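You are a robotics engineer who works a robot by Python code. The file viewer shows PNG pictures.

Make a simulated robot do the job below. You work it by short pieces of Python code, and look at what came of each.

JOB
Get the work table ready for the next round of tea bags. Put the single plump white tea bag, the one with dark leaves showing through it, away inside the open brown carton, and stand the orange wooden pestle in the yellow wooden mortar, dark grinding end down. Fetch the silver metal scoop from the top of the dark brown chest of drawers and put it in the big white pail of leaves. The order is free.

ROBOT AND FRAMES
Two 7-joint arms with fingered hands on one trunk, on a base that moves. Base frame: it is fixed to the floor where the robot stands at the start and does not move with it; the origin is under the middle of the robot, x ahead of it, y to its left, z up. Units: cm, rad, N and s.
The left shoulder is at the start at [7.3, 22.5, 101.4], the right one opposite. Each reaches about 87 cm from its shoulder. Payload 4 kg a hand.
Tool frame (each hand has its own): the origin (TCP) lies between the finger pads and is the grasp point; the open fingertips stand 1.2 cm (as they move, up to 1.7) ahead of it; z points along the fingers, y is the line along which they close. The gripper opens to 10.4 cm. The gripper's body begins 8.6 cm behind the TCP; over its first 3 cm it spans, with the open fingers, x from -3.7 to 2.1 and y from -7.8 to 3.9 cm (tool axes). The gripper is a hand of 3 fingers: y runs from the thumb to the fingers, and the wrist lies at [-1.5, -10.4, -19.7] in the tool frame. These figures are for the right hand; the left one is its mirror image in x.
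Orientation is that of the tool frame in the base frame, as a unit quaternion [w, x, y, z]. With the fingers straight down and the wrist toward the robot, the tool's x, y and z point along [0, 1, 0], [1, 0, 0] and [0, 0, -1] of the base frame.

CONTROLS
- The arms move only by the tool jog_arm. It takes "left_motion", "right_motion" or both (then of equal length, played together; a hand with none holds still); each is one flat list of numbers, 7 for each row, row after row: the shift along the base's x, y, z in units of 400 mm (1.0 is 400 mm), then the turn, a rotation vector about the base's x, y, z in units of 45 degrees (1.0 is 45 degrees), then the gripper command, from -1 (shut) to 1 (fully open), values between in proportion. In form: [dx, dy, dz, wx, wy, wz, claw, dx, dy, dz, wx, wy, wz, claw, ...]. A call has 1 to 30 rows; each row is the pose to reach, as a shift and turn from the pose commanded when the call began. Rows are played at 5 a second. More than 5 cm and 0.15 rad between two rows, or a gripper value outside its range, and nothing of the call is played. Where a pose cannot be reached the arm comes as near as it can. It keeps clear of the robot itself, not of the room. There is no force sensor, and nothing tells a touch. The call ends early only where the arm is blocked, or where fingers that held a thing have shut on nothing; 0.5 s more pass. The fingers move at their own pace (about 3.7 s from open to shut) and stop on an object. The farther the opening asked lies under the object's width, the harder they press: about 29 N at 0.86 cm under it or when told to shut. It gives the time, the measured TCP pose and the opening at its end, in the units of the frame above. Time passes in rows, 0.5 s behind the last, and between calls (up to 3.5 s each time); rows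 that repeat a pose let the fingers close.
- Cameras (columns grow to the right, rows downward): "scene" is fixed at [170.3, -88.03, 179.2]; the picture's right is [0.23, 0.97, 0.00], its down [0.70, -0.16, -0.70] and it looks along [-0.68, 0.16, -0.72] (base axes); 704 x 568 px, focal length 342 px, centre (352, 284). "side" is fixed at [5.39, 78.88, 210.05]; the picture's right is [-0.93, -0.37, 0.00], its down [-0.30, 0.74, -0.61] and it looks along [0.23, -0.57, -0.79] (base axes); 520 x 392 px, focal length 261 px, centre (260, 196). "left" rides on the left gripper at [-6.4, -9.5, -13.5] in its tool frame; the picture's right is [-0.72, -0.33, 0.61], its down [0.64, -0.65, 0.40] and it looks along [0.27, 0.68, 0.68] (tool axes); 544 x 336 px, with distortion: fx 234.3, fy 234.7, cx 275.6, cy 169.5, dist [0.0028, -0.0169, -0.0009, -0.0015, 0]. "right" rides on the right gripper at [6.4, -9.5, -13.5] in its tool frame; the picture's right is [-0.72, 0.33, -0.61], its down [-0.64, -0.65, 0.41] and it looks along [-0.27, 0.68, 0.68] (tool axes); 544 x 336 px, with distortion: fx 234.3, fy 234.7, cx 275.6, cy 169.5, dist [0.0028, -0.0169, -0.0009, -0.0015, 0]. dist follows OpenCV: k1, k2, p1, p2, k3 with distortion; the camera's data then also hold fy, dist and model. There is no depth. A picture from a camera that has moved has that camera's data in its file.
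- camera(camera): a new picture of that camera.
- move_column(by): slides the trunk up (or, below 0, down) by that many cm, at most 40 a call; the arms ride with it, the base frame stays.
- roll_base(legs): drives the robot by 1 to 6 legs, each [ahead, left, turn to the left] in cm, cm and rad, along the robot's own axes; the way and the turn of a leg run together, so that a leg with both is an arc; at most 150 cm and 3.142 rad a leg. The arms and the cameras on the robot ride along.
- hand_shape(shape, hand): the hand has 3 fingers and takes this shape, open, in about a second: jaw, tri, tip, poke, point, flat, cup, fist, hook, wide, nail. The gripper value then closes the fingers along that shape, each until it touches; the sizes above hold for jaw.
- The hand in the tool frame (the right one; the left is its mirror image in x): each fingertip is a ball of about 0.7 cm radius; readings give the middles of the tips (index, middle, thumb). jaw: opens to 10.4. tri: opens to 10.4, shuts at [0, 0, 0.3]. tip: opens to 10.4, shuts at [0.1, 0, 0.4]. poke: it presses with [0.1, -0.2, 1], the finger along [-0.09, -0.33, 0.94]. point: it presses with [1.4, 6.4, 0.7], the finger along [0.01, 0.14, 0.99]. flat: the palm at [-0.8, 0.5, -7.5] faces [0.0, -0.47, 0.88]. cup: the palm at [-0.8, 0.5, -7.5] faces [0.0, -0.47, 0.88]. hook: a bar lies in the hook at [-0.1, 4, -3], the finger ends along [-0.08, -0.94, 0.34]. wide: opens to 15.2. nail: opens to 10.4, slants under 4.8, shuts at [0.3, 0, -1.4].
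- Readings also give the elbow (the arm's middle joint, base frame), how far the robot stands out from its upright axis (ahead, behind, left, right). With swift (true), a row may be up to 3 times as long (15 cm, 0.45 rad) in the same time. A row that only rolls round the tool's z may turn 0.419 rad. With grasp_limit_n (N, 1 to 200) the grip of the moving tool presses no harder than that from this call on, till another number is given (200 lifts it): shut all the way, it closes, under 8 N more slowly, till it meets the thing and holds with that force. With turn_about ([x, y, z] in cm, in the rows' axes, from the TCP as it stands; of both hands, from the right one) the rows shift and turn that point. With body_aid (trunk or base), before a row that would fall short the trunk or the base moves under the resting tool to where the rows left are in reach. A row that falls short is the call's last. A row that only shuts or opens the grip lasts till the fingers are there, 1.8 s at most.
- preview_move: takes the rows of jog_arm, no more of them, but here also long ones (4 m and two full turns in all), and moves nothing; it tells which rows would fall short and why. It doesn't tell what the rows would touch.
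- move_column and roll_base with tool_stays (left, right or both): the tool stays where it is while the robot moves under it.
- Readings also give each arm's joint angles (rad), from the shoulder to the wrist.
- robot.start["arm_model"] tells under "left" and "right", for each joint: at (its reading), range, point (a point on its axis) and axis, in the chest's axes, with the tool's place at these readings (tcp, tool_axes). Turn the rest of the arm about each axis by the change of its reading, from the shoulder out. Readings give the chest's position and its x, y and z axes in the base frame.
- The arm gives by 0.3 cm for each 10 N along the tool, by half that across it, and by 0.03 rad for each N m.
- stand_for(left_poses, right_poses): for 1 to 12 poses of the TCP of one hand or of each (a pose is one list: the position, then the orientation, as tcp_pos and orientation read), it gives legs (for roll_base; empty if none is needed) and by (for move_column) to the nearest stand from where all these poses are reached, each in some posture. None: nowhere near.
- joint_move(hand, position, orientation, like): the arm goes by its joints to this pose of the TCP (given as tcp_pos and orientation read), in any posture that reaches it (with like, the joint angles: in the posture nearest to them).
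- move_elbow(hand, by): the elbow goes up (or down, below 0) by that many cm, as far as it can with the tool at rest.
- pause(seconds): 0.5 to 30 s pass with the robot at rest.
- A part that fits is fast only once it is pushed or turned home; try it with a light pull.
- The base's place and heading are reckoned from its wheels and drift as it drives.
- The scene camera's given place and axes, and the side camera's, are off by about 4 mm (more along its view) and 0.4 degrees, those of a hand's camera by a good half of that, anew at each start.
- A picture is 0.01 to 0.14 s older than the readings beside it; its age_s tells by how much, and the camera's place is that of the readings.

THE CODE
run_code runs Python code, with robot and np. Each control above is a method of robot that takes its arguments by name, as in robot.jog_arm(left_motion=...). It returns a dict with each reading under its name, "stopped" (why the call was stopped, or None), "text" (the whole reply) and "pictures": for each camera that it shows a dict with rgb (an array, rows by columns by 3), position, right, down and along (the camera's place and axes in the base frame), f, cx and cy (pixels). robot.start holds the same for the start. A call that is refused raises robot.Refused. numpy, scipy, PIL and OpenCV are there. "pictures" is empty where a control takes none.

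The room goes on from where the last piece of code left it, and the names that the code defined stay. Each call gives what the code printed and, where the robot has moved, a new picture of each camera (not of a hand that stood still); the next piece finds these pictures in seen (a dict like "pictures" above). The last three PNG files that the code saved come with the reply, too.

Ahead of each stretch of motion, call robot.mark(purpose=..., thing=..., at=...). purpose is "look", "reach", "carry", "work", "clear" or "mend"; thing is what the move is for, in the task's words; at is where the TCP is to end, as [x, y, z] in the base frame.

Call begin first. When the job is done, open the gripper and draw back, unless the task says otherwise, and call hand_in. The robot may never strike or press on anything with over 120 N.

Request:
begin()

```text
The code runs in /workdir/runs/start0.
t: 0.0
left_tcp_pos: [41.14, 34.72, 94.79]
left_orientation: [0.0, 0.707, 0.707, -0.002]
left_width: 10.39
left_shape: jaw
left_fingertips: [[-0.54, 5.77, 0.26], [1.14, 5.91, 0.42], [0.03, -5.92, 0.19]]
left_joint angles: [0.141, 1.309, 0.511, 2.356, 1.379, -1.733, 0.675]
left_elbow: [11.94, 53.91, 95.05]
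right_tcp_pos: [60.48, -7.78, 94.17]
right_orientation: [-0.001, 0.707, 0.707, -0.001]
right_width: 10.34
right_shape: jaw
right_fingertips: [[0.59, 5.71, 0.29], [-1.03, 5.91, 0.37], [-0.06, -5.85, 0.23]]
right_joint angles: [1.068, 0.417, -0.349, 1.798, 0.518, -2.012, 0.733]
right_elbow: [38.17, -28.91, 90.9]
trunk travel left (down, up): [-42.9, 51.1]
robot x, y, heading: [-0.29, 0.1, 0.0]
stands out: [68.2, 33.2, 61.4, 35.5]
chest position: [0.18, 0.14, 101.21]
chest axes: [[1.0, 0.0, -0.0023], [0.0, 1.0, -0.0014], [0.0023, 0.0014, 1.0]]
at 0 s; pictures: scene, right, left, side
```

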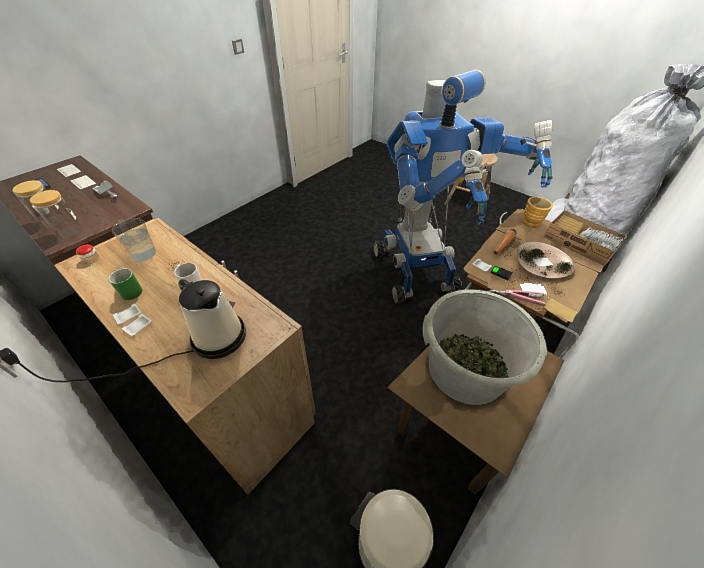

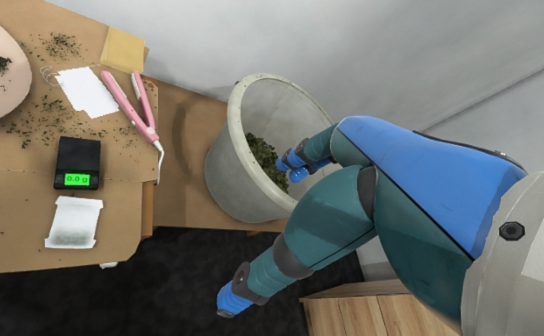

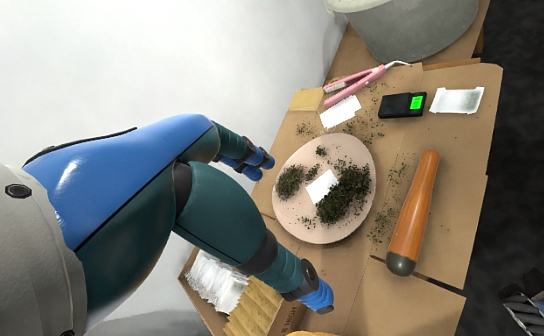

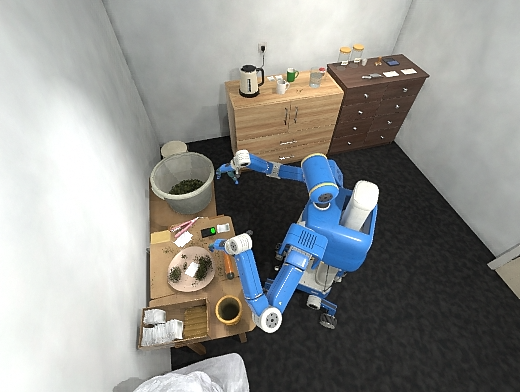

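```python
import cv2, json, os
from PIL import Image
from scipy.spatial.transform import Rotation as Rot
S=robot.start
print(S.keys())
P=S['pictures']
for k,v in P.items():
    print(k,{a:(b if a!='rgb' else b.shape) for a,b in v.items()})
print(S['arm_model'])
def crop(p,box,scale,name,grid=None):
    x0,y0,x1,y1=box
    im=cv2.resize(np.ascontiguousarray(p['rgb'][y0:y1,x0:x1]).astype(np.uint8),None,fx=scale,fy=scale,interpolation=cv2.INTER_CUBIC)
    if grid:
        for x in range((x0//grid+1)*grid,x1,grid):
            X=int((x-x0+.5)*scale); cv2.line(im,(X,0),(X,8),(255,0,0),1); cv2.putText(im,str(x),(X-10,20),0,0.4,(255,0,0),1)
        for y in range((y0//grid+1)*grid,y1,grid):
            Y=int((y-y0+.5)*scale); cv2.line(im,(0,Y),(8,Y),(255,0,0),1); cv2.putText(im,str(y),(10,Y+4),0,0.4,(255,0,0),1)
    Image.fromarray(im).save(name)
crop(P['scene'],(450,180,640,340),6,'a.png',10)
crop(P['side'],(125,200,275,360),6,'b.png',10)
crop(P['scene'],(0,140,170,270),6,'c.png',10)
```

```text
dict_keys(['stopped', 'text', 't', 'left_tcp_pos', 'left_orientation', 'left_width', 'left_shape', 'left_fingertips', 'left_joint angles', 'left_elbow', 'right_tcp_pos', 'right_orientation', 'right_width', 'right_shape', 'right_fingertips', 'right_joint angles', 'right_elbow', 'trunk travel left (down, up)', 'robot x, y, heading', 'stands out', 'chest position', 'chest axes', 'pictures', 'arm_model'])
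scene {'position': array([170.3 , -88.03, 179.2 ]), 'right': array([0.2254, 0.9743, 0.    ]), 'down': array([ 0.7005, -0.1621, -0.6951]), 'along': array([-0.6772,  0.1567, -0.719 ]), 'f': 341.7, 'cx': 352.0, 'cy': 284.0, 'age_s': 0.022, 'rgb': (568, 704, 3)}
right {'position': array([ 51.15,  -1.45, 107.76]), 'right': array([ 0.3271, -0.7175,  0.615 ]), 'down': array([-0.6529, -0.6421, -0.4019]), 'along': array([ 0.6831, -0.27  , -0.6785]), 'f': 234.3, 'cx': 275.6, 'cy': 169.5, 'fy': 234.7, 'dist': array([ 0.0028, -0.0169, -0.0009, -0.0015,  0.    ]), 'model': 'radial', 'age_s': 0.029, 'rgb': (336, 544, 3)}
left {'position': array([ 31.75,  28.38, 108.41]), 'right': array([-0.3261, -0.7195, -0.6131]), 'down': array([-0.6535,  0.6402, -0.4038]), 'along': array([ 0.683,  0.269, -0.679]), 'f': 234.3, 'cx': 275.6, 'cy': 169.5, 'fy': 234.7, 'dist': array([ 0.0028, -0.0169, -0.0009, -0.0015,  0.    ]), 'model': 'radial', 'age_s': 0.016, 'rgb': (336, 544, 3)}
side {'position': array([  5.39,  78.88, 210.05]), 'right': array([-0.9276, -0.3735,  0.    ]), 'down': array([-0.2961,  0.7354, -0.6095]), 'along': array([ 0.2276, -0.5654, -0.7928]), 'f': 261.3, 'cx': 260.0, 'cy': 196.0, 'age_s': 0.018, 'rgb': (392, 520, 3)}
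{'left': {'at': [0.14085, 1.30882, 0.51068, 2.35619, 1.37846, -1.73364, 0.67544], 'range': [[-1.15192, 2.96706], [-0.40143, 2.56563], [-2.56563, 2.56563], [0.03491, 2.51327], [-2.86234, 2.86234], [-2.00713, 2.00713], [-3.00197, 3.00197]], 'point': [[6.77, 15.36, 0.12], [7.06, 22.35, 0.15], [7.78, 31.61, -2.27], [11.88, 53.5, -6.16], [19.03, 49.41, 0.63], [30.24, 35.96, 13.54], [33.57, 35.97, 9.16]], 'axis': [[0.0007, -0.9549, -0.2968], [0.9898, -0.0417, 0.1363], [-0.0753, -0.9647, 0.2524], [0.5893, -0.2473, -0.7691], [-0.5155, 0.618, -0.5937], [-0.498, -0.7798, -0.3793], [-0.6046, -0.0014, 0.7965]], 'slides': [False, False, False, False, False, False, False], 'tcp': [40.76, 34.48, -6.15], 'tool_axes': [[0.0, 1.0, 0.0017], [1.0, 0.0, 0.0035], [0.0035, 0.0017, -1.0]]}, 'right': {'at': [1.06832, 0.41626, -0.34907, 1.79856, 0.51749, -2.01254, 0.73251], 'range': [[-1.15192, 2.96706], [-0.40143, 2.56563], [-2.56563, 2.56563], [0.03491, 2.51327], [-2.86234, 2.86234], [-2.00713, 2.00713], [-3.00197, 3.00197]], 'point': [[6.77, -15.64, 0.08], [8.58, -22.32, 1.1], [16.95, -24.74, -2.94], [37.92, -28.69, -10.37], [43.63, -22.87, -3.49], [49.65, -9.73, 12.79], [52.97, -9.72, 8.41]], 'axis': [[-0.0007, -0.9557, 0.2942], [-0.4797, -0.2578, -0.8387], [0.8714, -0.2516, -0.4211], [0.0678, -0.7884, 0.6114], [0.2765, 0.6036, 0.7478], [0.5331, -0.7438, 0.4032], [0.6046, 0.0016, -0.7965]], 'slides': [False, False, False, False, False, False, False], 'tcp': [60.16, -8.19, -6.9], 'tool_axes': [[-0.0006, 1.0, 0.0016], [1.0, 0.0006, 0.0035], [0.0035, 0.0016, -1.0]]}}
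at 0 s; pictures: a.png, b.png, c.png
```

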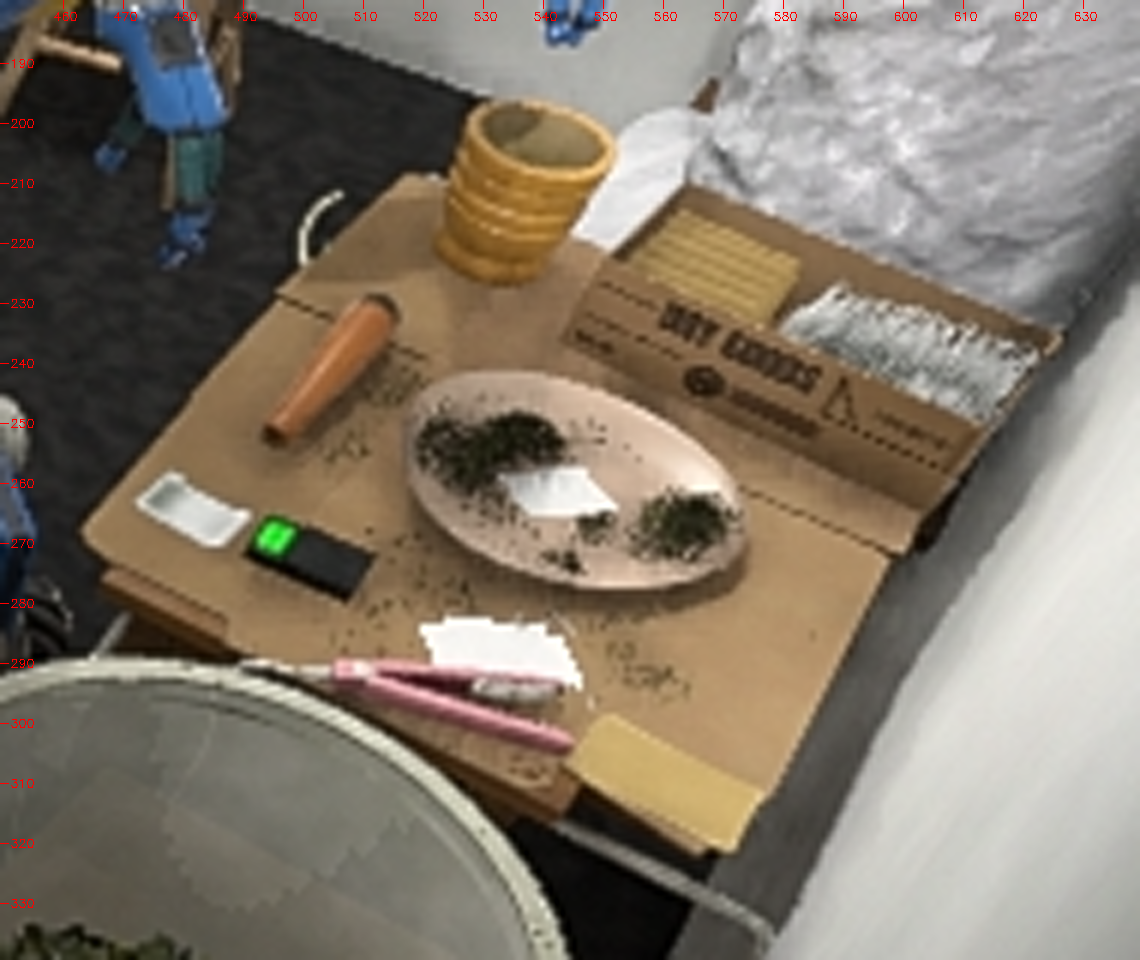

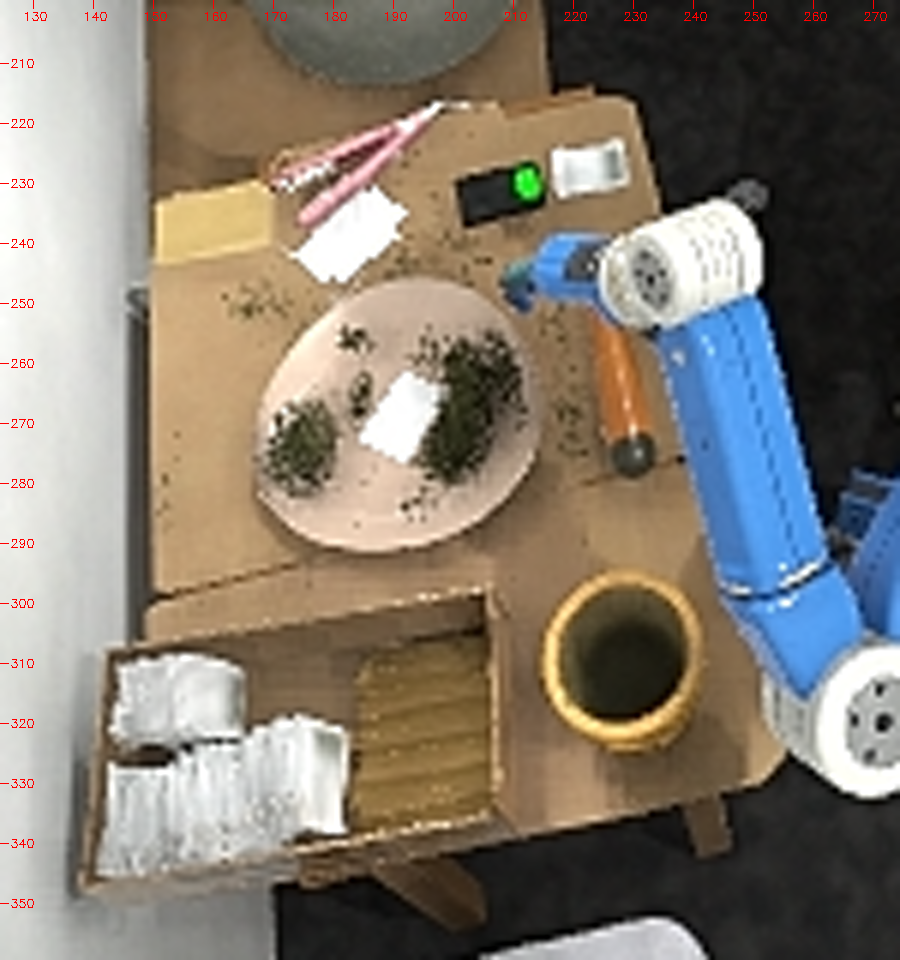

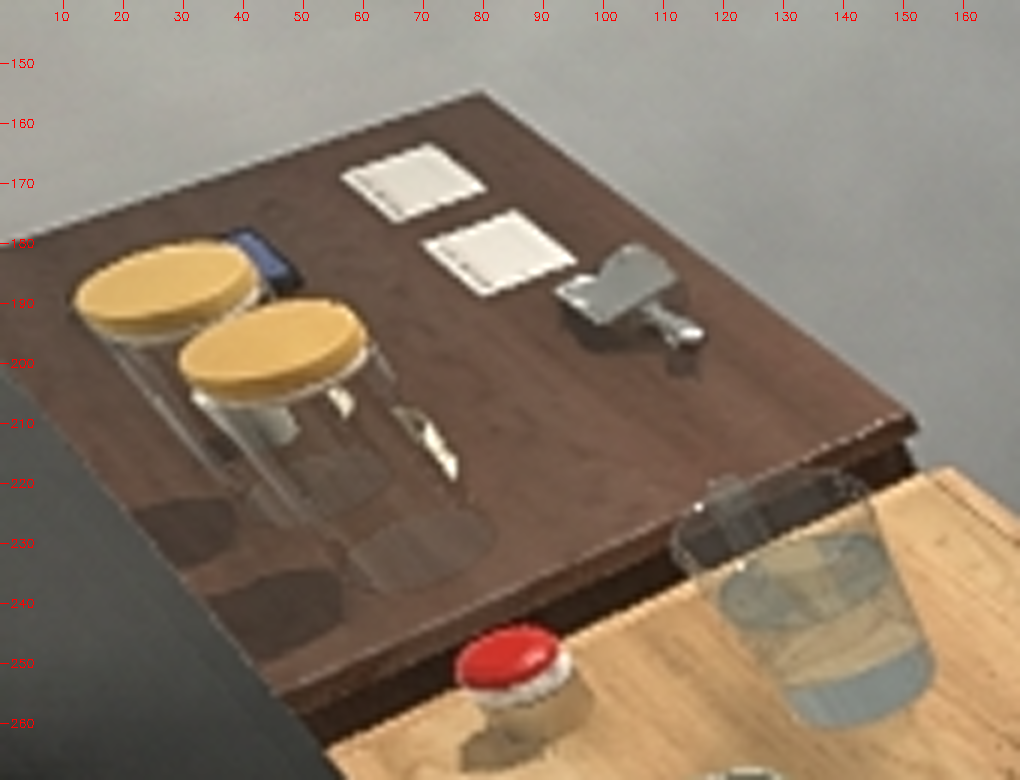

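```python
crop(P['left'],(360,60,520,300),5,'a.png',10)
crop(P['right'],(0,120,170,290),6,'b.png',10)
crop(P['side'],(315,35,440,160),8,'c.png',10)
```

```text
at 0 s; pictures: a.png, b.png, c.png
```

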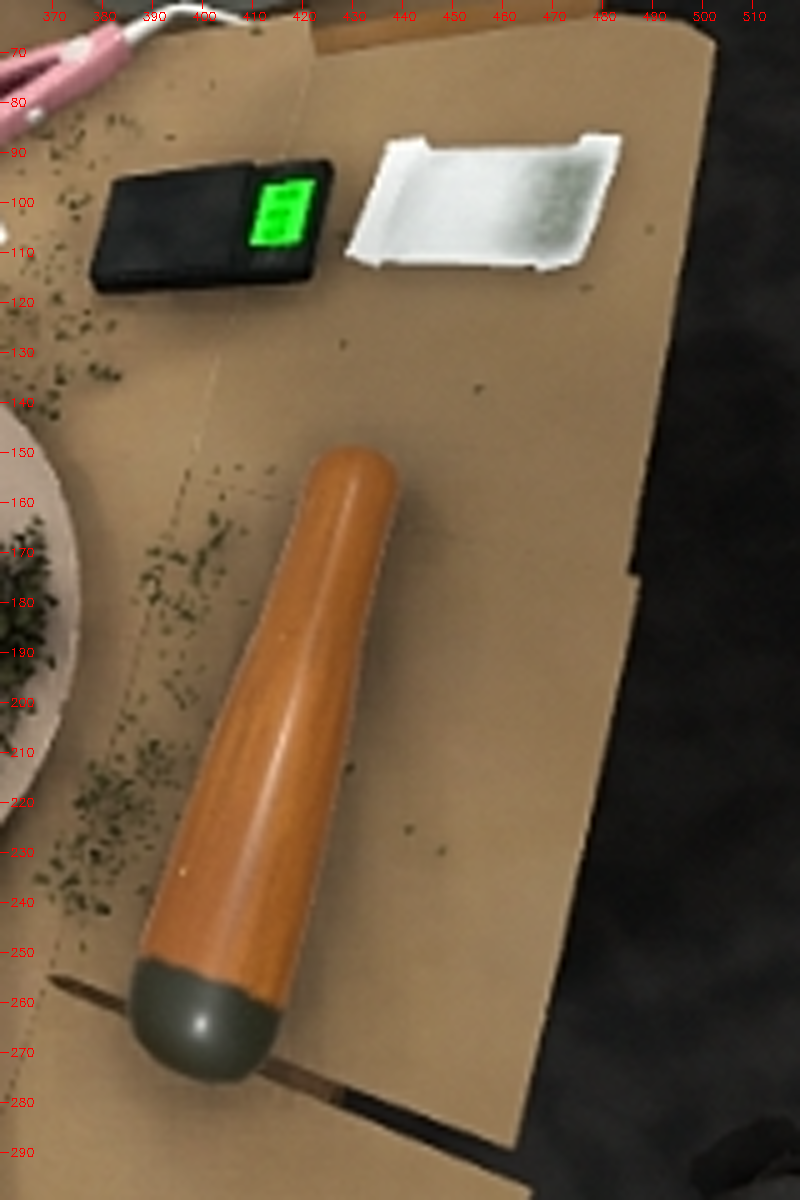

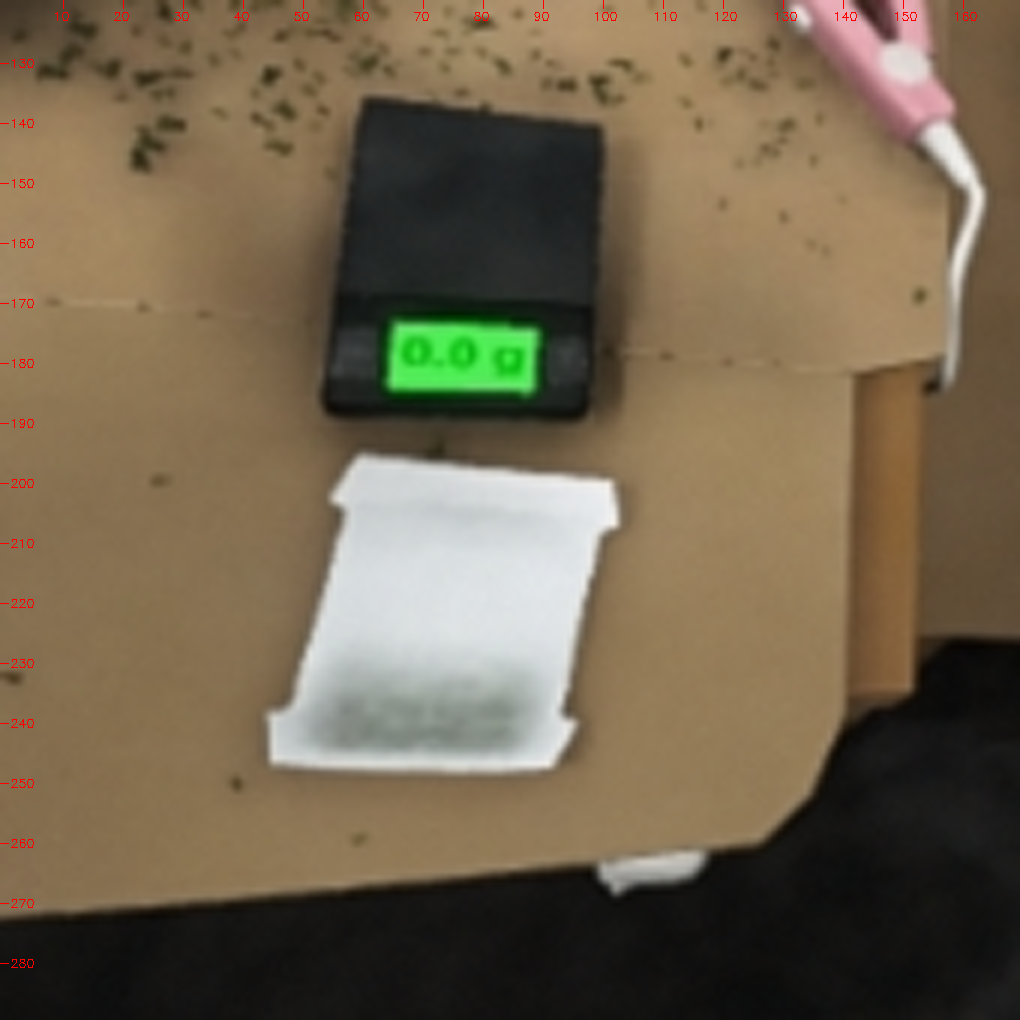

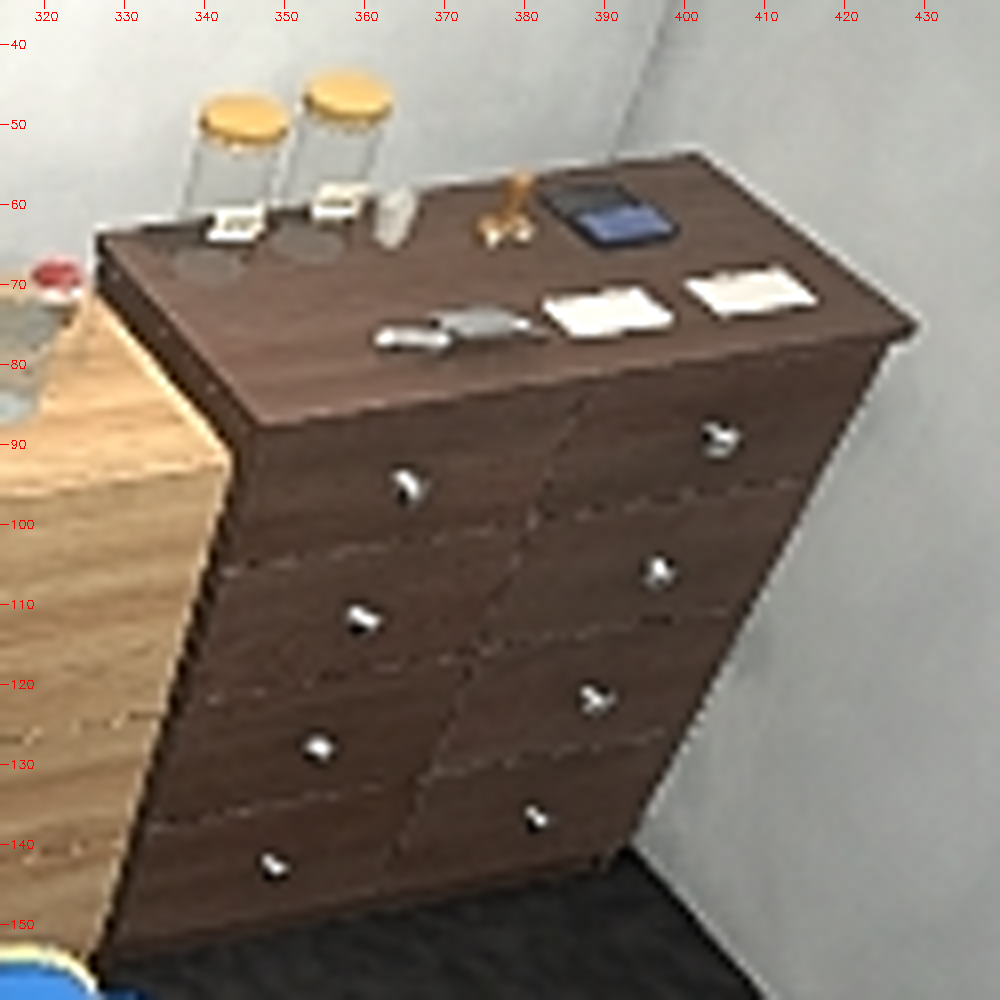

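```python
def ray(p,u,v):
    if 'dist' in p:
        K=np.array([[p['f'],0,p['cx']],[0,p['fy'],p['cy']],[0,0,1]])
        x,y=cv2.undistortPoints(np.array([[[u,v]]],float),K,np.array(p['dist'],float))[0,0]
    else:
        x,y=(u-p['cx'])/p['f'],(v-p['cy'])/p['f']
    d=np.array(p['along'])+x*np.array(p['right'])+y*np.array(p['down'])
    return np.array(p['position'],float),d/np.linalg.norm(d)
def proj(p,X):
    d=np.array(X,float)-p['position']
    c=np.array([d@p['right'],d@p['down'],d@p['along']])
    if 'dist' in p:
        K=np.array([[p['f'],0,p['cx']],[0,p['fy'],p['cy']],[0,0,1]])
        return cv2.projectPoints(c[None],np.zeros(3),np.zeros(3),K,np.array(p['dist'],float))[0][0,0]
    return np.array([p['cx']+p['f']*c[0]/c[2],p['cy']+p['f']*c[1]/c[2]])
def onz(p,u,v,z):
    o,d=ray(p,u,v); return o+d*(z-o[2])/d[2]
def tri(*obs):
    A=np.zeros((3,3));b=np.zeros(3);rs=[]
    for p,u,v in obs:
        o,d=ray(p,u,v);M=np.eye(3)-np.outer(d,d);A+=M;b+=M@o;rs.append((o,M))
    X=np.linalg.solve(A,b)
    return X.round(2),[round(float(np.linalg.norm(M@(X-o))),2) for o,M in rs]
np.set_printoptions(precision=3,suppress=True,linewidth=150)
def cp(p,x0,y0,s): return lambda X,Y:(p,x0+X/s-.5,y0+Y/s-.5)
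sc=cp(P['scene'],450,180,6); sd=cp(P['side'],125,200,6); lf=cp(P['left'],360,60,5); rt=cp(P['right'],0,120,6)
sc2=cp(P['scene'],0,140,6); sd2=cp(P['side'],315,35,8)
print('bag corners')
print(tri(lf(388,140),rt(612,482)),tri(lf(620,135),rt(555,768)),tri(lf(580,264),rt(270,764)),tri(lf(346,256),rt(358,456)))
print('display',tri(lf(283,212),rt(463,357)),tri(sc(275,537),sd(527,182)),tri(lf(283,212),rt(463,357),sc(275,537),sd(527,182)))
print('crumbs',tri(lf(343,344),rt(160,481)),tri(lf(478,389),rt(10,678)),tri(lf(586,288),rt(237,783)),tri(lf(650,229),rt(359,839)))
print('pestle dark',tri(lf(204,1015),sd(633,455),sc(378,312)),'handle',tri(lf(355,480),sc(277,432)))
print('mortar rim',tri(sc(541,138),sd(622,657)))
print('carton',tri(sc(603,257),sd(492,590)),tri(sc(688,185),sd(497,818)),tri(sc(1062,332),sd(82,888)),tri(sc(985,430),sd(108,652)))
print('chest top',tri(sc2(482,92),sd2(918,323)),tri(sc2(912,415),sd2(258,425)),tri(sc2(275,692),sd2(98,235)))
print('scoop',tri(sc2(690,335),sd2(383,338)),tri(sc2(620,285),sd2(480,322)))
print('card',tri(sc2(498,252),sd2(607,312)),tri(sc2(413,183),sd2(750,292)))
```

```text
bag corners
(array([65.39,  5.8 , 60.84]), [0.24, 0.24]) (array([58.86,  1.56, 60.71]), [0.23, 0.23]) (array([55.82,  6.32, 60.57]), [0.18, 0.18]) (array([62.45, 10.51, 60.55]), [0.19, 0.19])
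display (array([65.71, 10.65, 61.29]), [0.18, 0.18]) (array([66.02, 10.06, 61.69]), [0.55, 0.55]) (array([65.77, 10.41, 61.5 ]), [0.37, 0.29, 0.65, 0.66])
crumbs (array([59.68, 13.15, 59.82]), [0.22, 0.22]) (array([54.62, 11.71, 59.89]), [0.2, 0.2]) (array([55.24,  6.63, 59.89]), [0.2, 0.2]) (array([55.51,  3.75, 59.97]), [0.18, 0.18])
pestle dark (array([41.62, 33.68, 62.96]), [0.24, 0.53, 0.41]) handle (array([53.68, 17.14, 61.65]), [0.48, 0.48])
mortar rim (array([32.56, 52.35, 73.16]), [0.52, 0.52])
carton (array([46.26, 50.98, 69.55]), [0.45, 0.45]) (array([37.36, 66.44, 69.08]), [0.4, 0.4]) (array([64.83, 82.88, 69.65]), [0.46, 0.46]) (array([74.06, 67.58, 69.14]), [0.6, 0.6])
chest top (array([ -51.67, -198.21,   87.95]), [0.97, 0.97]) (array([  14.86, -148.92,   87.18]), [0.78, 0.78]) (array([  40.91, -184.77,   87.33]), [0.95, 0.95])
scoop (array([   5.02, -165.65,   90.75]), [0.79, 0.79]) (array([  -4.54, -173.14,   90.78]), [0.75, 0.75])
card (array([ -18.2 , -187.43,   87.91]), [0.94, 0.94]) (array([ -33.36, -198.69,   87.88]), [0.98, 0.98])
at 0 s; pictures: none, as the robot has not moved
```

```python
def projN(p,X):
    d=X-p['position']
    c=np.stack([d@p['right'],d@p['down'],d@p['along']],-1)
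    x=c[...,0]/c[...,2];y=c[...,1]/c[...,2]
    if 'dist' in p:
        k1,k2,p1,p2,k3=p['dist'];r2=x*x+y*y;f=1+k1*r2+k2*r2*r2
        xd=x*f+2*p1*x*y+p2*(r2+2*x*x);yd=y*f+p1*(r2+2*y*y)+2*p2*x*y
        u=p['cx']+p['f']*xd;v=p['cy']+p['fy']*yd
        bad=(r2>2.4)
    else:
        u=p['cx']+p['f']*x;v=p['cy']+p['f']*y;bad=False
    bad=bad|(c[...,2]<=0)
    return np.where(bad,-1e4,u),np.where(bad,-1e4,v)
def ortho(p,xr,yr,z,s,g=5):
    # picture: up=+x, left=+y
    xs=np.arange(xr[1],xr[0],-1/s);ys=np.arange(yr[1],yr[0],-1/s)
    X=np.stack([*np.meshgrid(xs,ys,indexing='ij'),np.full((len(xs),len(ys)),z)],-1)
    u,v=projN(p,X)
    im=cv2.remap(np.ascontiguousarray(p['rgb']).astype(np.uint8),u.astype(np.float32),v.astype(np.float32),cv2.INTER_CUBIC)
    ov=im.copy()
    for x in np.arange(np.ceil(xr[0]/g)*g,xr[1],g):
        Y=int(round((xr[1]-x)*s));cv2.line(ov,(0,Y),(im.shape[1],Y),(0,255,255),1)
    for y in np.arange(np.ceil(yr[0]/g)*g,yr[1],g):
        Xx=int(round((yr[1]-y)*s));cv2.line(ov,(Xx,0),(Xx,im.shape[0]),(0,255,255),1)
    im=cv2.addWeighted(im,.7,ov,.3,0)
    for x in np.arange(np.ceil(xr[0]/g)*g,xr[1],g):
        cv2.putText(im,'%g'%x,(2,int((xr[1]-x)*s)-2),0,.4,(255,0,0),1)
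    for y in np.arange(np.ceil(yr[0]/g)*g,yr[1],g):
        cv2.putText(im,'%g'%y,(int((yr[1]-y)*s)+2,12),0,.4,(255,0,0),1)
    return im
def save(im,n): Image.fromarray(im).save(n)
save(ortho(P['side'],(10,110),(-15,95),60,9),'a.png')
save(ortho(P['left'],(33,75),(-5,42),60.6,22,2),'b.png')
im=np.hstack([ortho(P['side'],(-130,170),(-230,100),0,2.3,20),ortho(P['scene'],(-130,170),(-230,100),0,2.3,20)])
save((255*(im/255.)**.6).astype(np.uint8),'c.png')
```

```text
at 0 s; pictures: a.png, b.png, c.png
```

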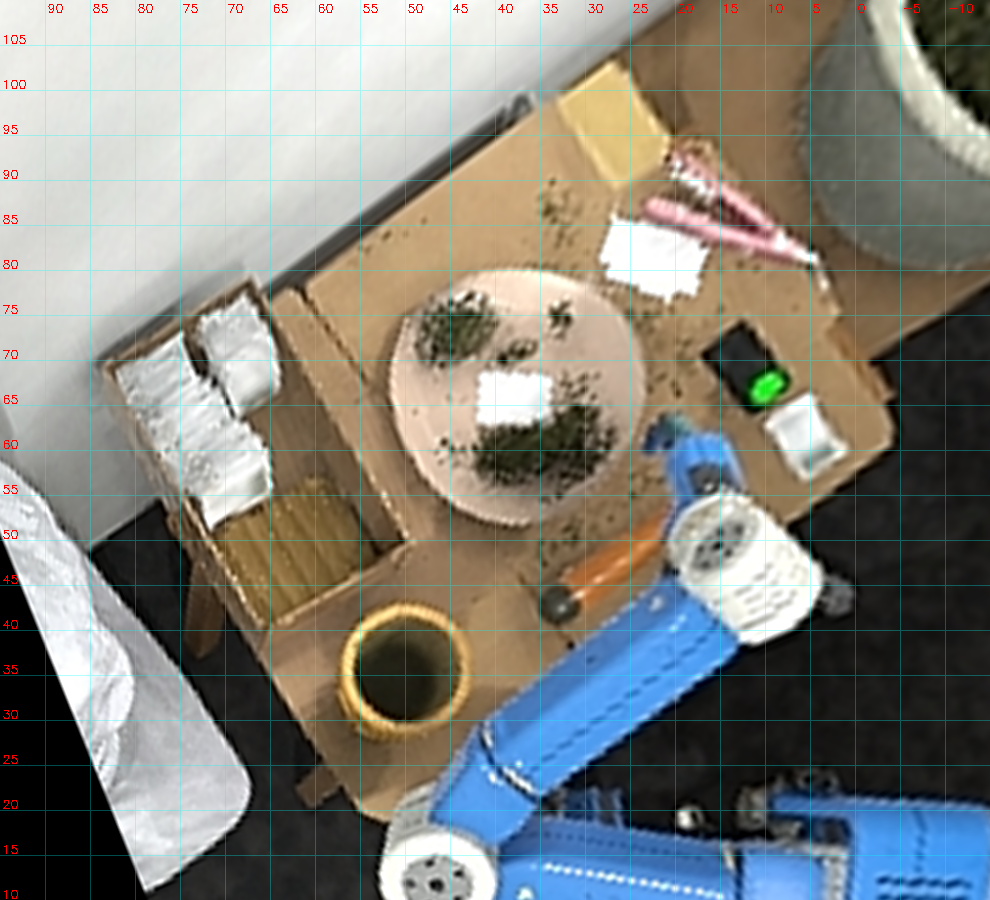

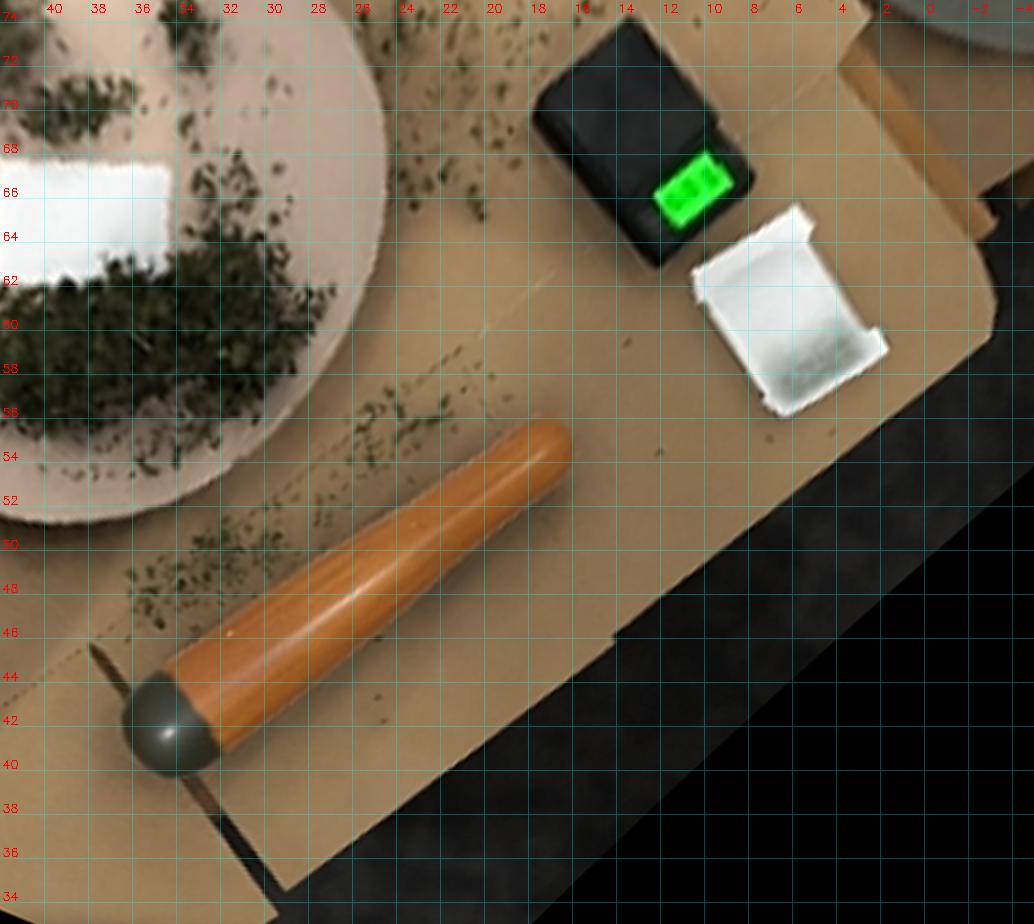

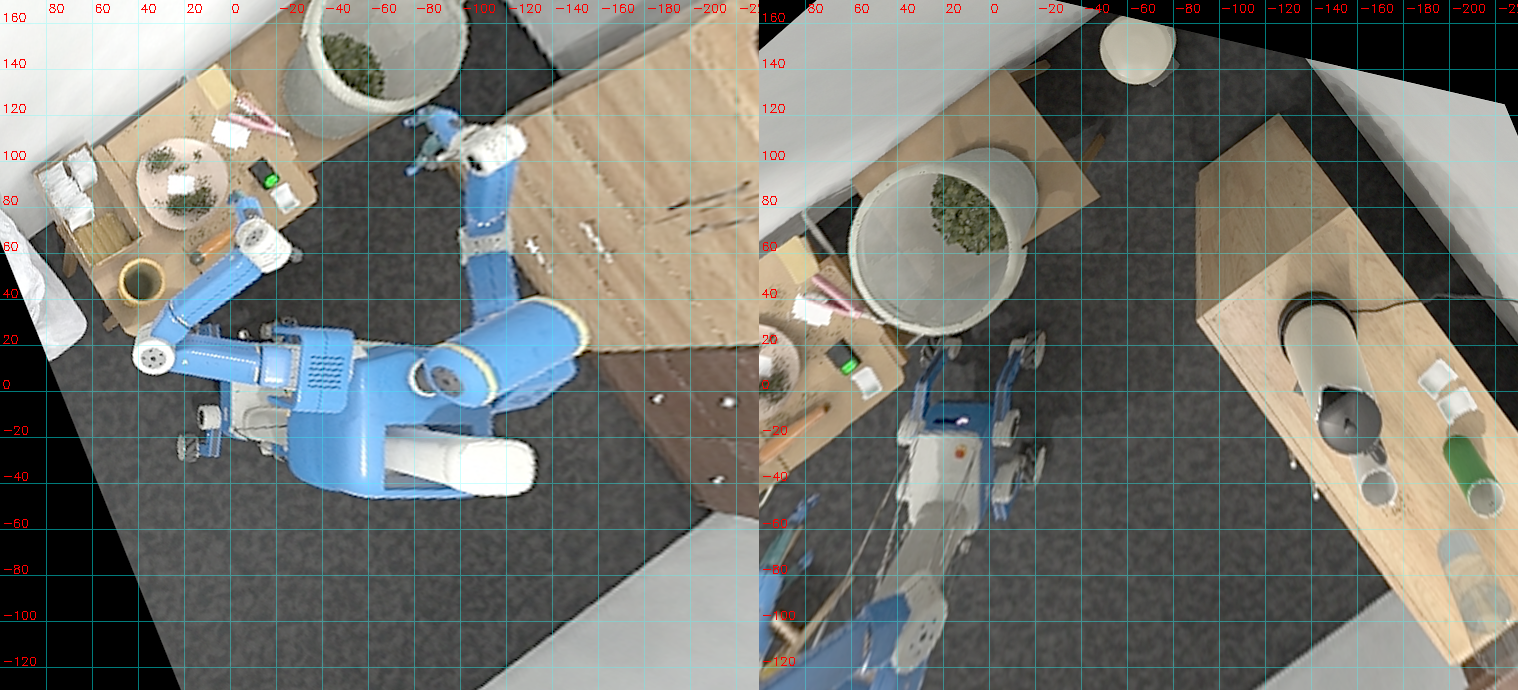

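```python
def avgpic(cam,n=8):
    ps=[robot.camera(camera=cam)['pictures'][cam] for i in range(n)]
    p=dict(ps[0]); p['rgb']=np.mean([q['rgb'].astype(float) for q in ps],0).round().astype(np.uint8); return p
A={c:avgpic(c,6) for c in ['scene','side','left','right']}
def gam(p,g): 
    q=dict(p); q['rgb']=(255*(p['rgb']/255.)**g).astype(np.uint8); return q
crop(gam(A['side'],.7),(130,285,250,355),10,'a.png',10)
crop(gam(A['scene'],.9),(515,190,635,275),10,'b.png',10)
crop(gam(A['left'],.8),(165,225,345,336),7,'c.png',10)
print(robot.camera(camera='side')['text'])
```

```text
taken
at 0 s; pictures: a.png, b.png, c.png
```

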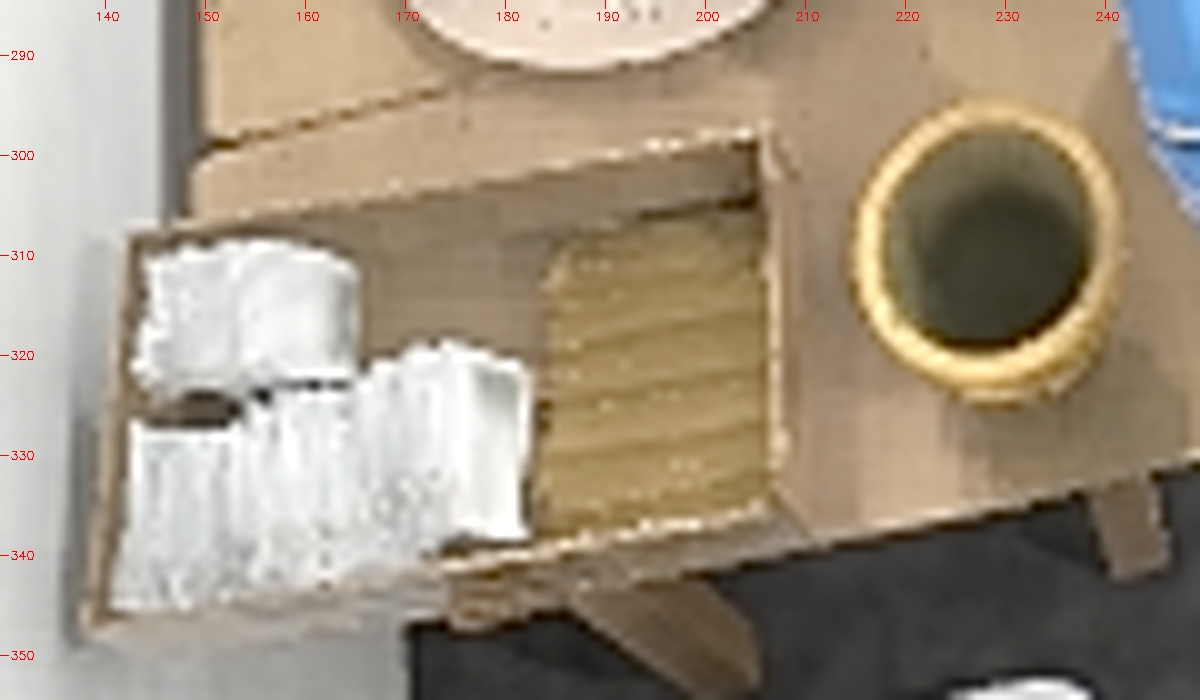

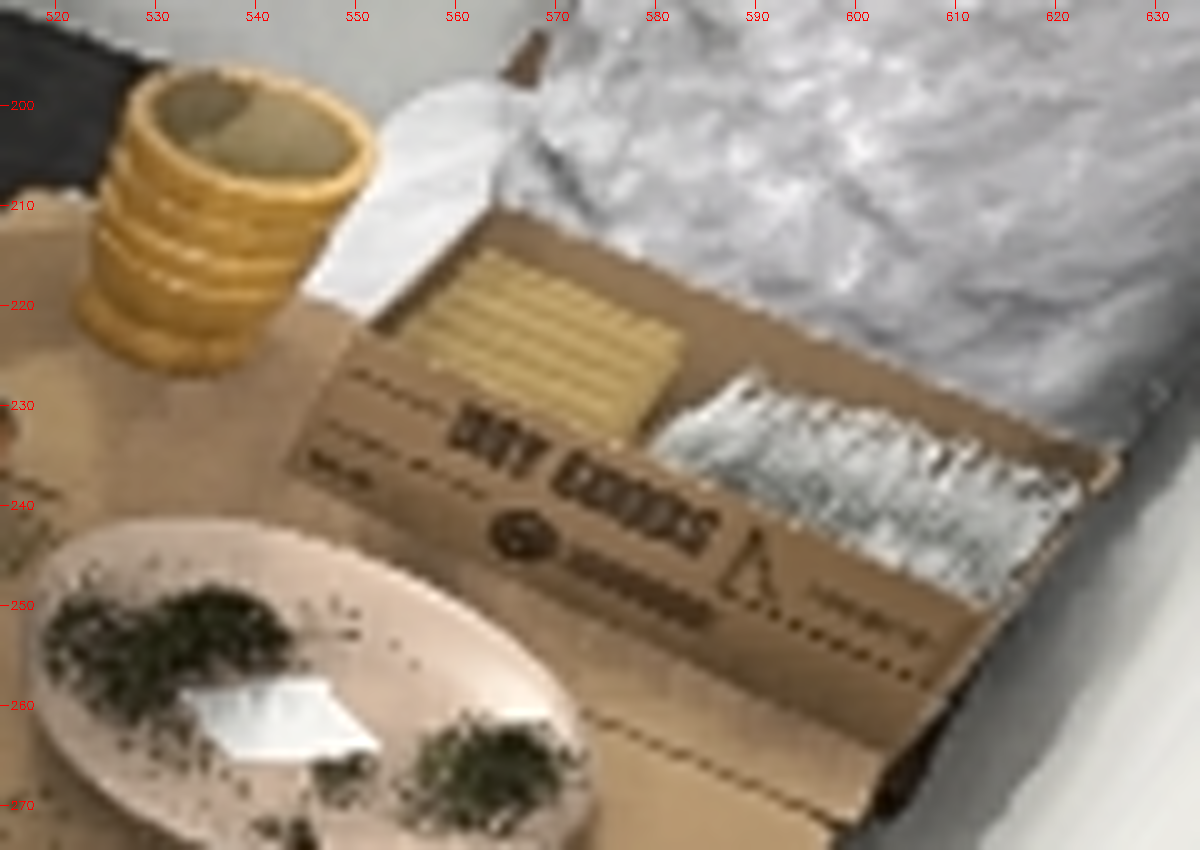

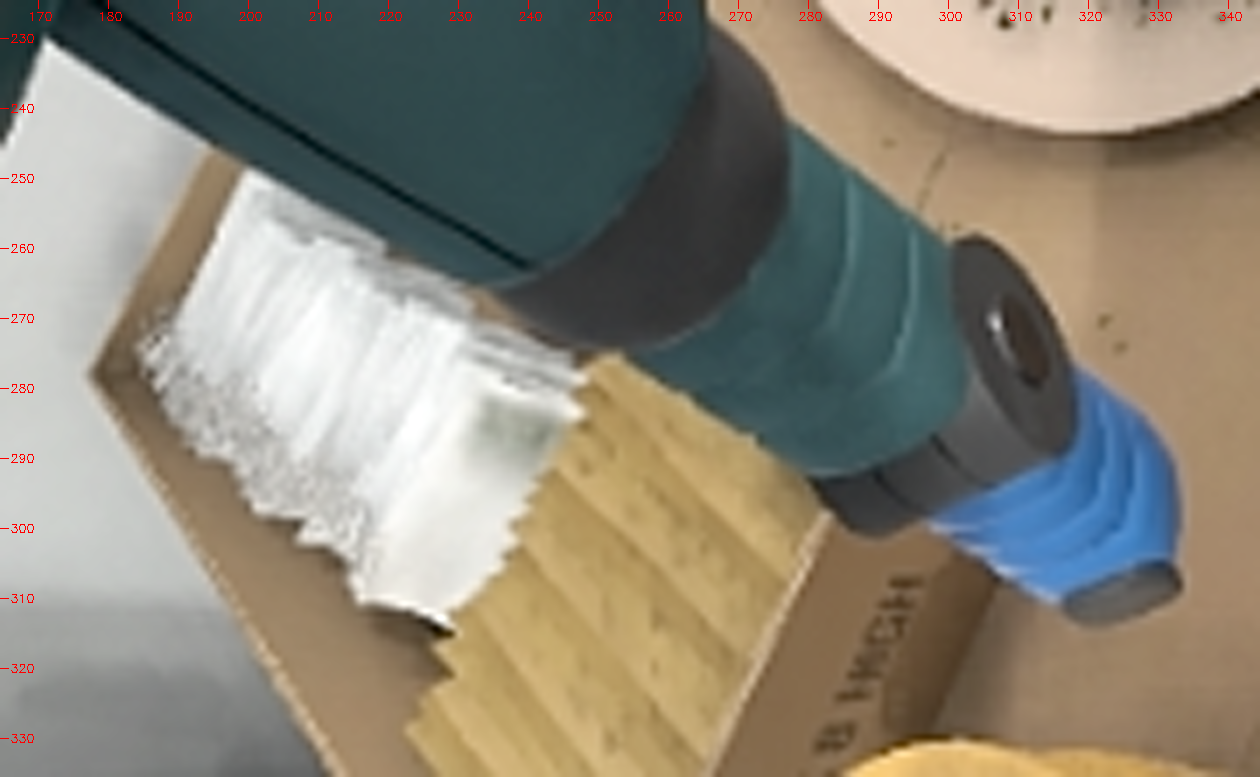

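```python
sd3=cp(P['side'],130,285,10); sc3=cp(P['scene'],515,190,10); lf3=cp(P['left'],165,225,7)
print('rim corners',tri(sd3(765,130),sc3(362,330)),tri(sd3(778,502),sc3(497,205)),tri(sd3(85,620),sc3(1120,455),lf3(90,375)),tri(sd3(130,235),sc3(990,612)))
print('envelope corner',tri(sd3(538,520),sc3(685,325)),tri(sc3(685,325),lf3(405,730)))
print('white corner',tri(sc3(745,372),lf3(358,600)),tri(sd3(465,535),lf3(358,600)),tri(sd3(525,537),lf3(452,625)),tri(sd3(530,372),lf3(585,412)))
print('mortar',tri(sd3(987,238),sc3(252,133)))
for z in (60.3,63,66):
    print(z,[onz(*sd3(*q),z)[:2] for q in [(360,270),(360,365),(545,245),(540,350),(440,342)]])
for q in [(855,250),(1120,225),(1000,100),(985,372),(884,250),(1092,228),(995,127),(983,348)]: print(onz(*sd3(*q),73.2))
for q in [(128,115),(376,152),(215,66),(290,200),(150,115),(352,148)]: print(onz(*sc3(*q),73.2))
for z in (62,64,66): print(z,onz(*sd3(1005,268),z),onz(*sd3(925,275),z),onz(*sd3(1005,183),z))
def ortho2(p,c,ang,hw,hh,z,s,g=2):
    # up = direction ang, centre c
    e1=np.array([np.cos(ang),np.sin(ang),0]);e2=np.array([-np.sin(ang),np.cos(ang),0])
    q=dict(p);Rm=np.array([e1,e2,[0,0,1]]);c3=np.array([c[0],c[1],0])
    q['position']=Rm@(p['position']-c3)
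    for k in('right','down','along'):q[k]=Rm@p[k]
    return ortho(q,(-hh,hh),(-hw,hw),z,s,g)
cc=(55.6,67.0);ca=np.radians(30.6)
save(np.hstack([ortho2(gam(A['side'],.7),cc,ca,12,19,z,22) for z in (60.3,65,69.3)]),'a.png')
save(np.hstack([ortho2(A[c],(60.6,6.05),np.radians(32.5),6,7,60.7,40,1) for c in ('left','right','scene')]),'b.png')
```

```text
rim corners (array([46.59, 51.01, 69.69]), [0.38, 0.38]) (array([37.55, 66.07, 69.48]), [0.36, 0.36]) (array([64.79, 82.84, 69.84]), [0.63, 0.52, 0.52]) (array([73.95, 67.5 , 69.36]), [0.65, 0.65])
envelope corner (array([48.23, 70.91, 67.96]), [0.47, 0.47]) (array([47.28, 71.61, 67.49]), [0.28, 0.28])
white corner (array([51.48, 72.45, 67.42]), [0.57, 0.57]) (array([51.66, 73.09, 67.6 ]), [0.02, 0.02]) (array([50.05, 71.91, 64.84]), [0.31, 0.31]) (array([54.04, 65.27, 63.79]), [0.13, 0.13])
mortar (array([32.77, 52.12, 73.16]), [0.42, 0.42])
60.3 [array([66.32, 64.04]), array([63.588, 68.036]), array([57.748, 59.213]), array([55.159, 63.851]), array([60.297, 65.497])]
63 [array([65.221, 64.308]), array([62.538, 68.231]), array([56.804, 59.567]), array([54.261, 64.122]), array([59.307, 65.738])]
66 [array([64.   , 64.605]), array([61.373, 68.449]), array([55.755, 59.961]), array([53.264, 64.423]), array([58.207, 66.006])]
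[38.871 55.375 73.2  ]
[27.184 49.4   73.2  ]
[35.402 46.147 73.2  ]
[30.436 57.976 73.2  ]
[37.539 54.838 73.2  ]
[28.418 50.05  73.2  ]
[35.048 47.453 73.2  ]
[31.    57.048 73.2  ]
[29.318 46.053 73.2  ]
[35.772 57.35  73.2  ]
[25.872 53.851 73.2  ]
[38.866 49.843 73.2  ]
[29.598 47.262 73.2  ]
[35.118 56.296 73.2  ]
62 [33.758 51.268 62.   ] [37.558 53.177 62.   ] [35.667 47.344 62.   ]
64 [33.375 51.641 64.   ] [37.123 53.524 64.   ] [35.258 47.77  64.   ]
66 [32.992 52.014 66.   ] [36.689 53.871 66.   ] [34.849 48.196 66.   ]
at 0 s; pictures: a.png, b.png
```

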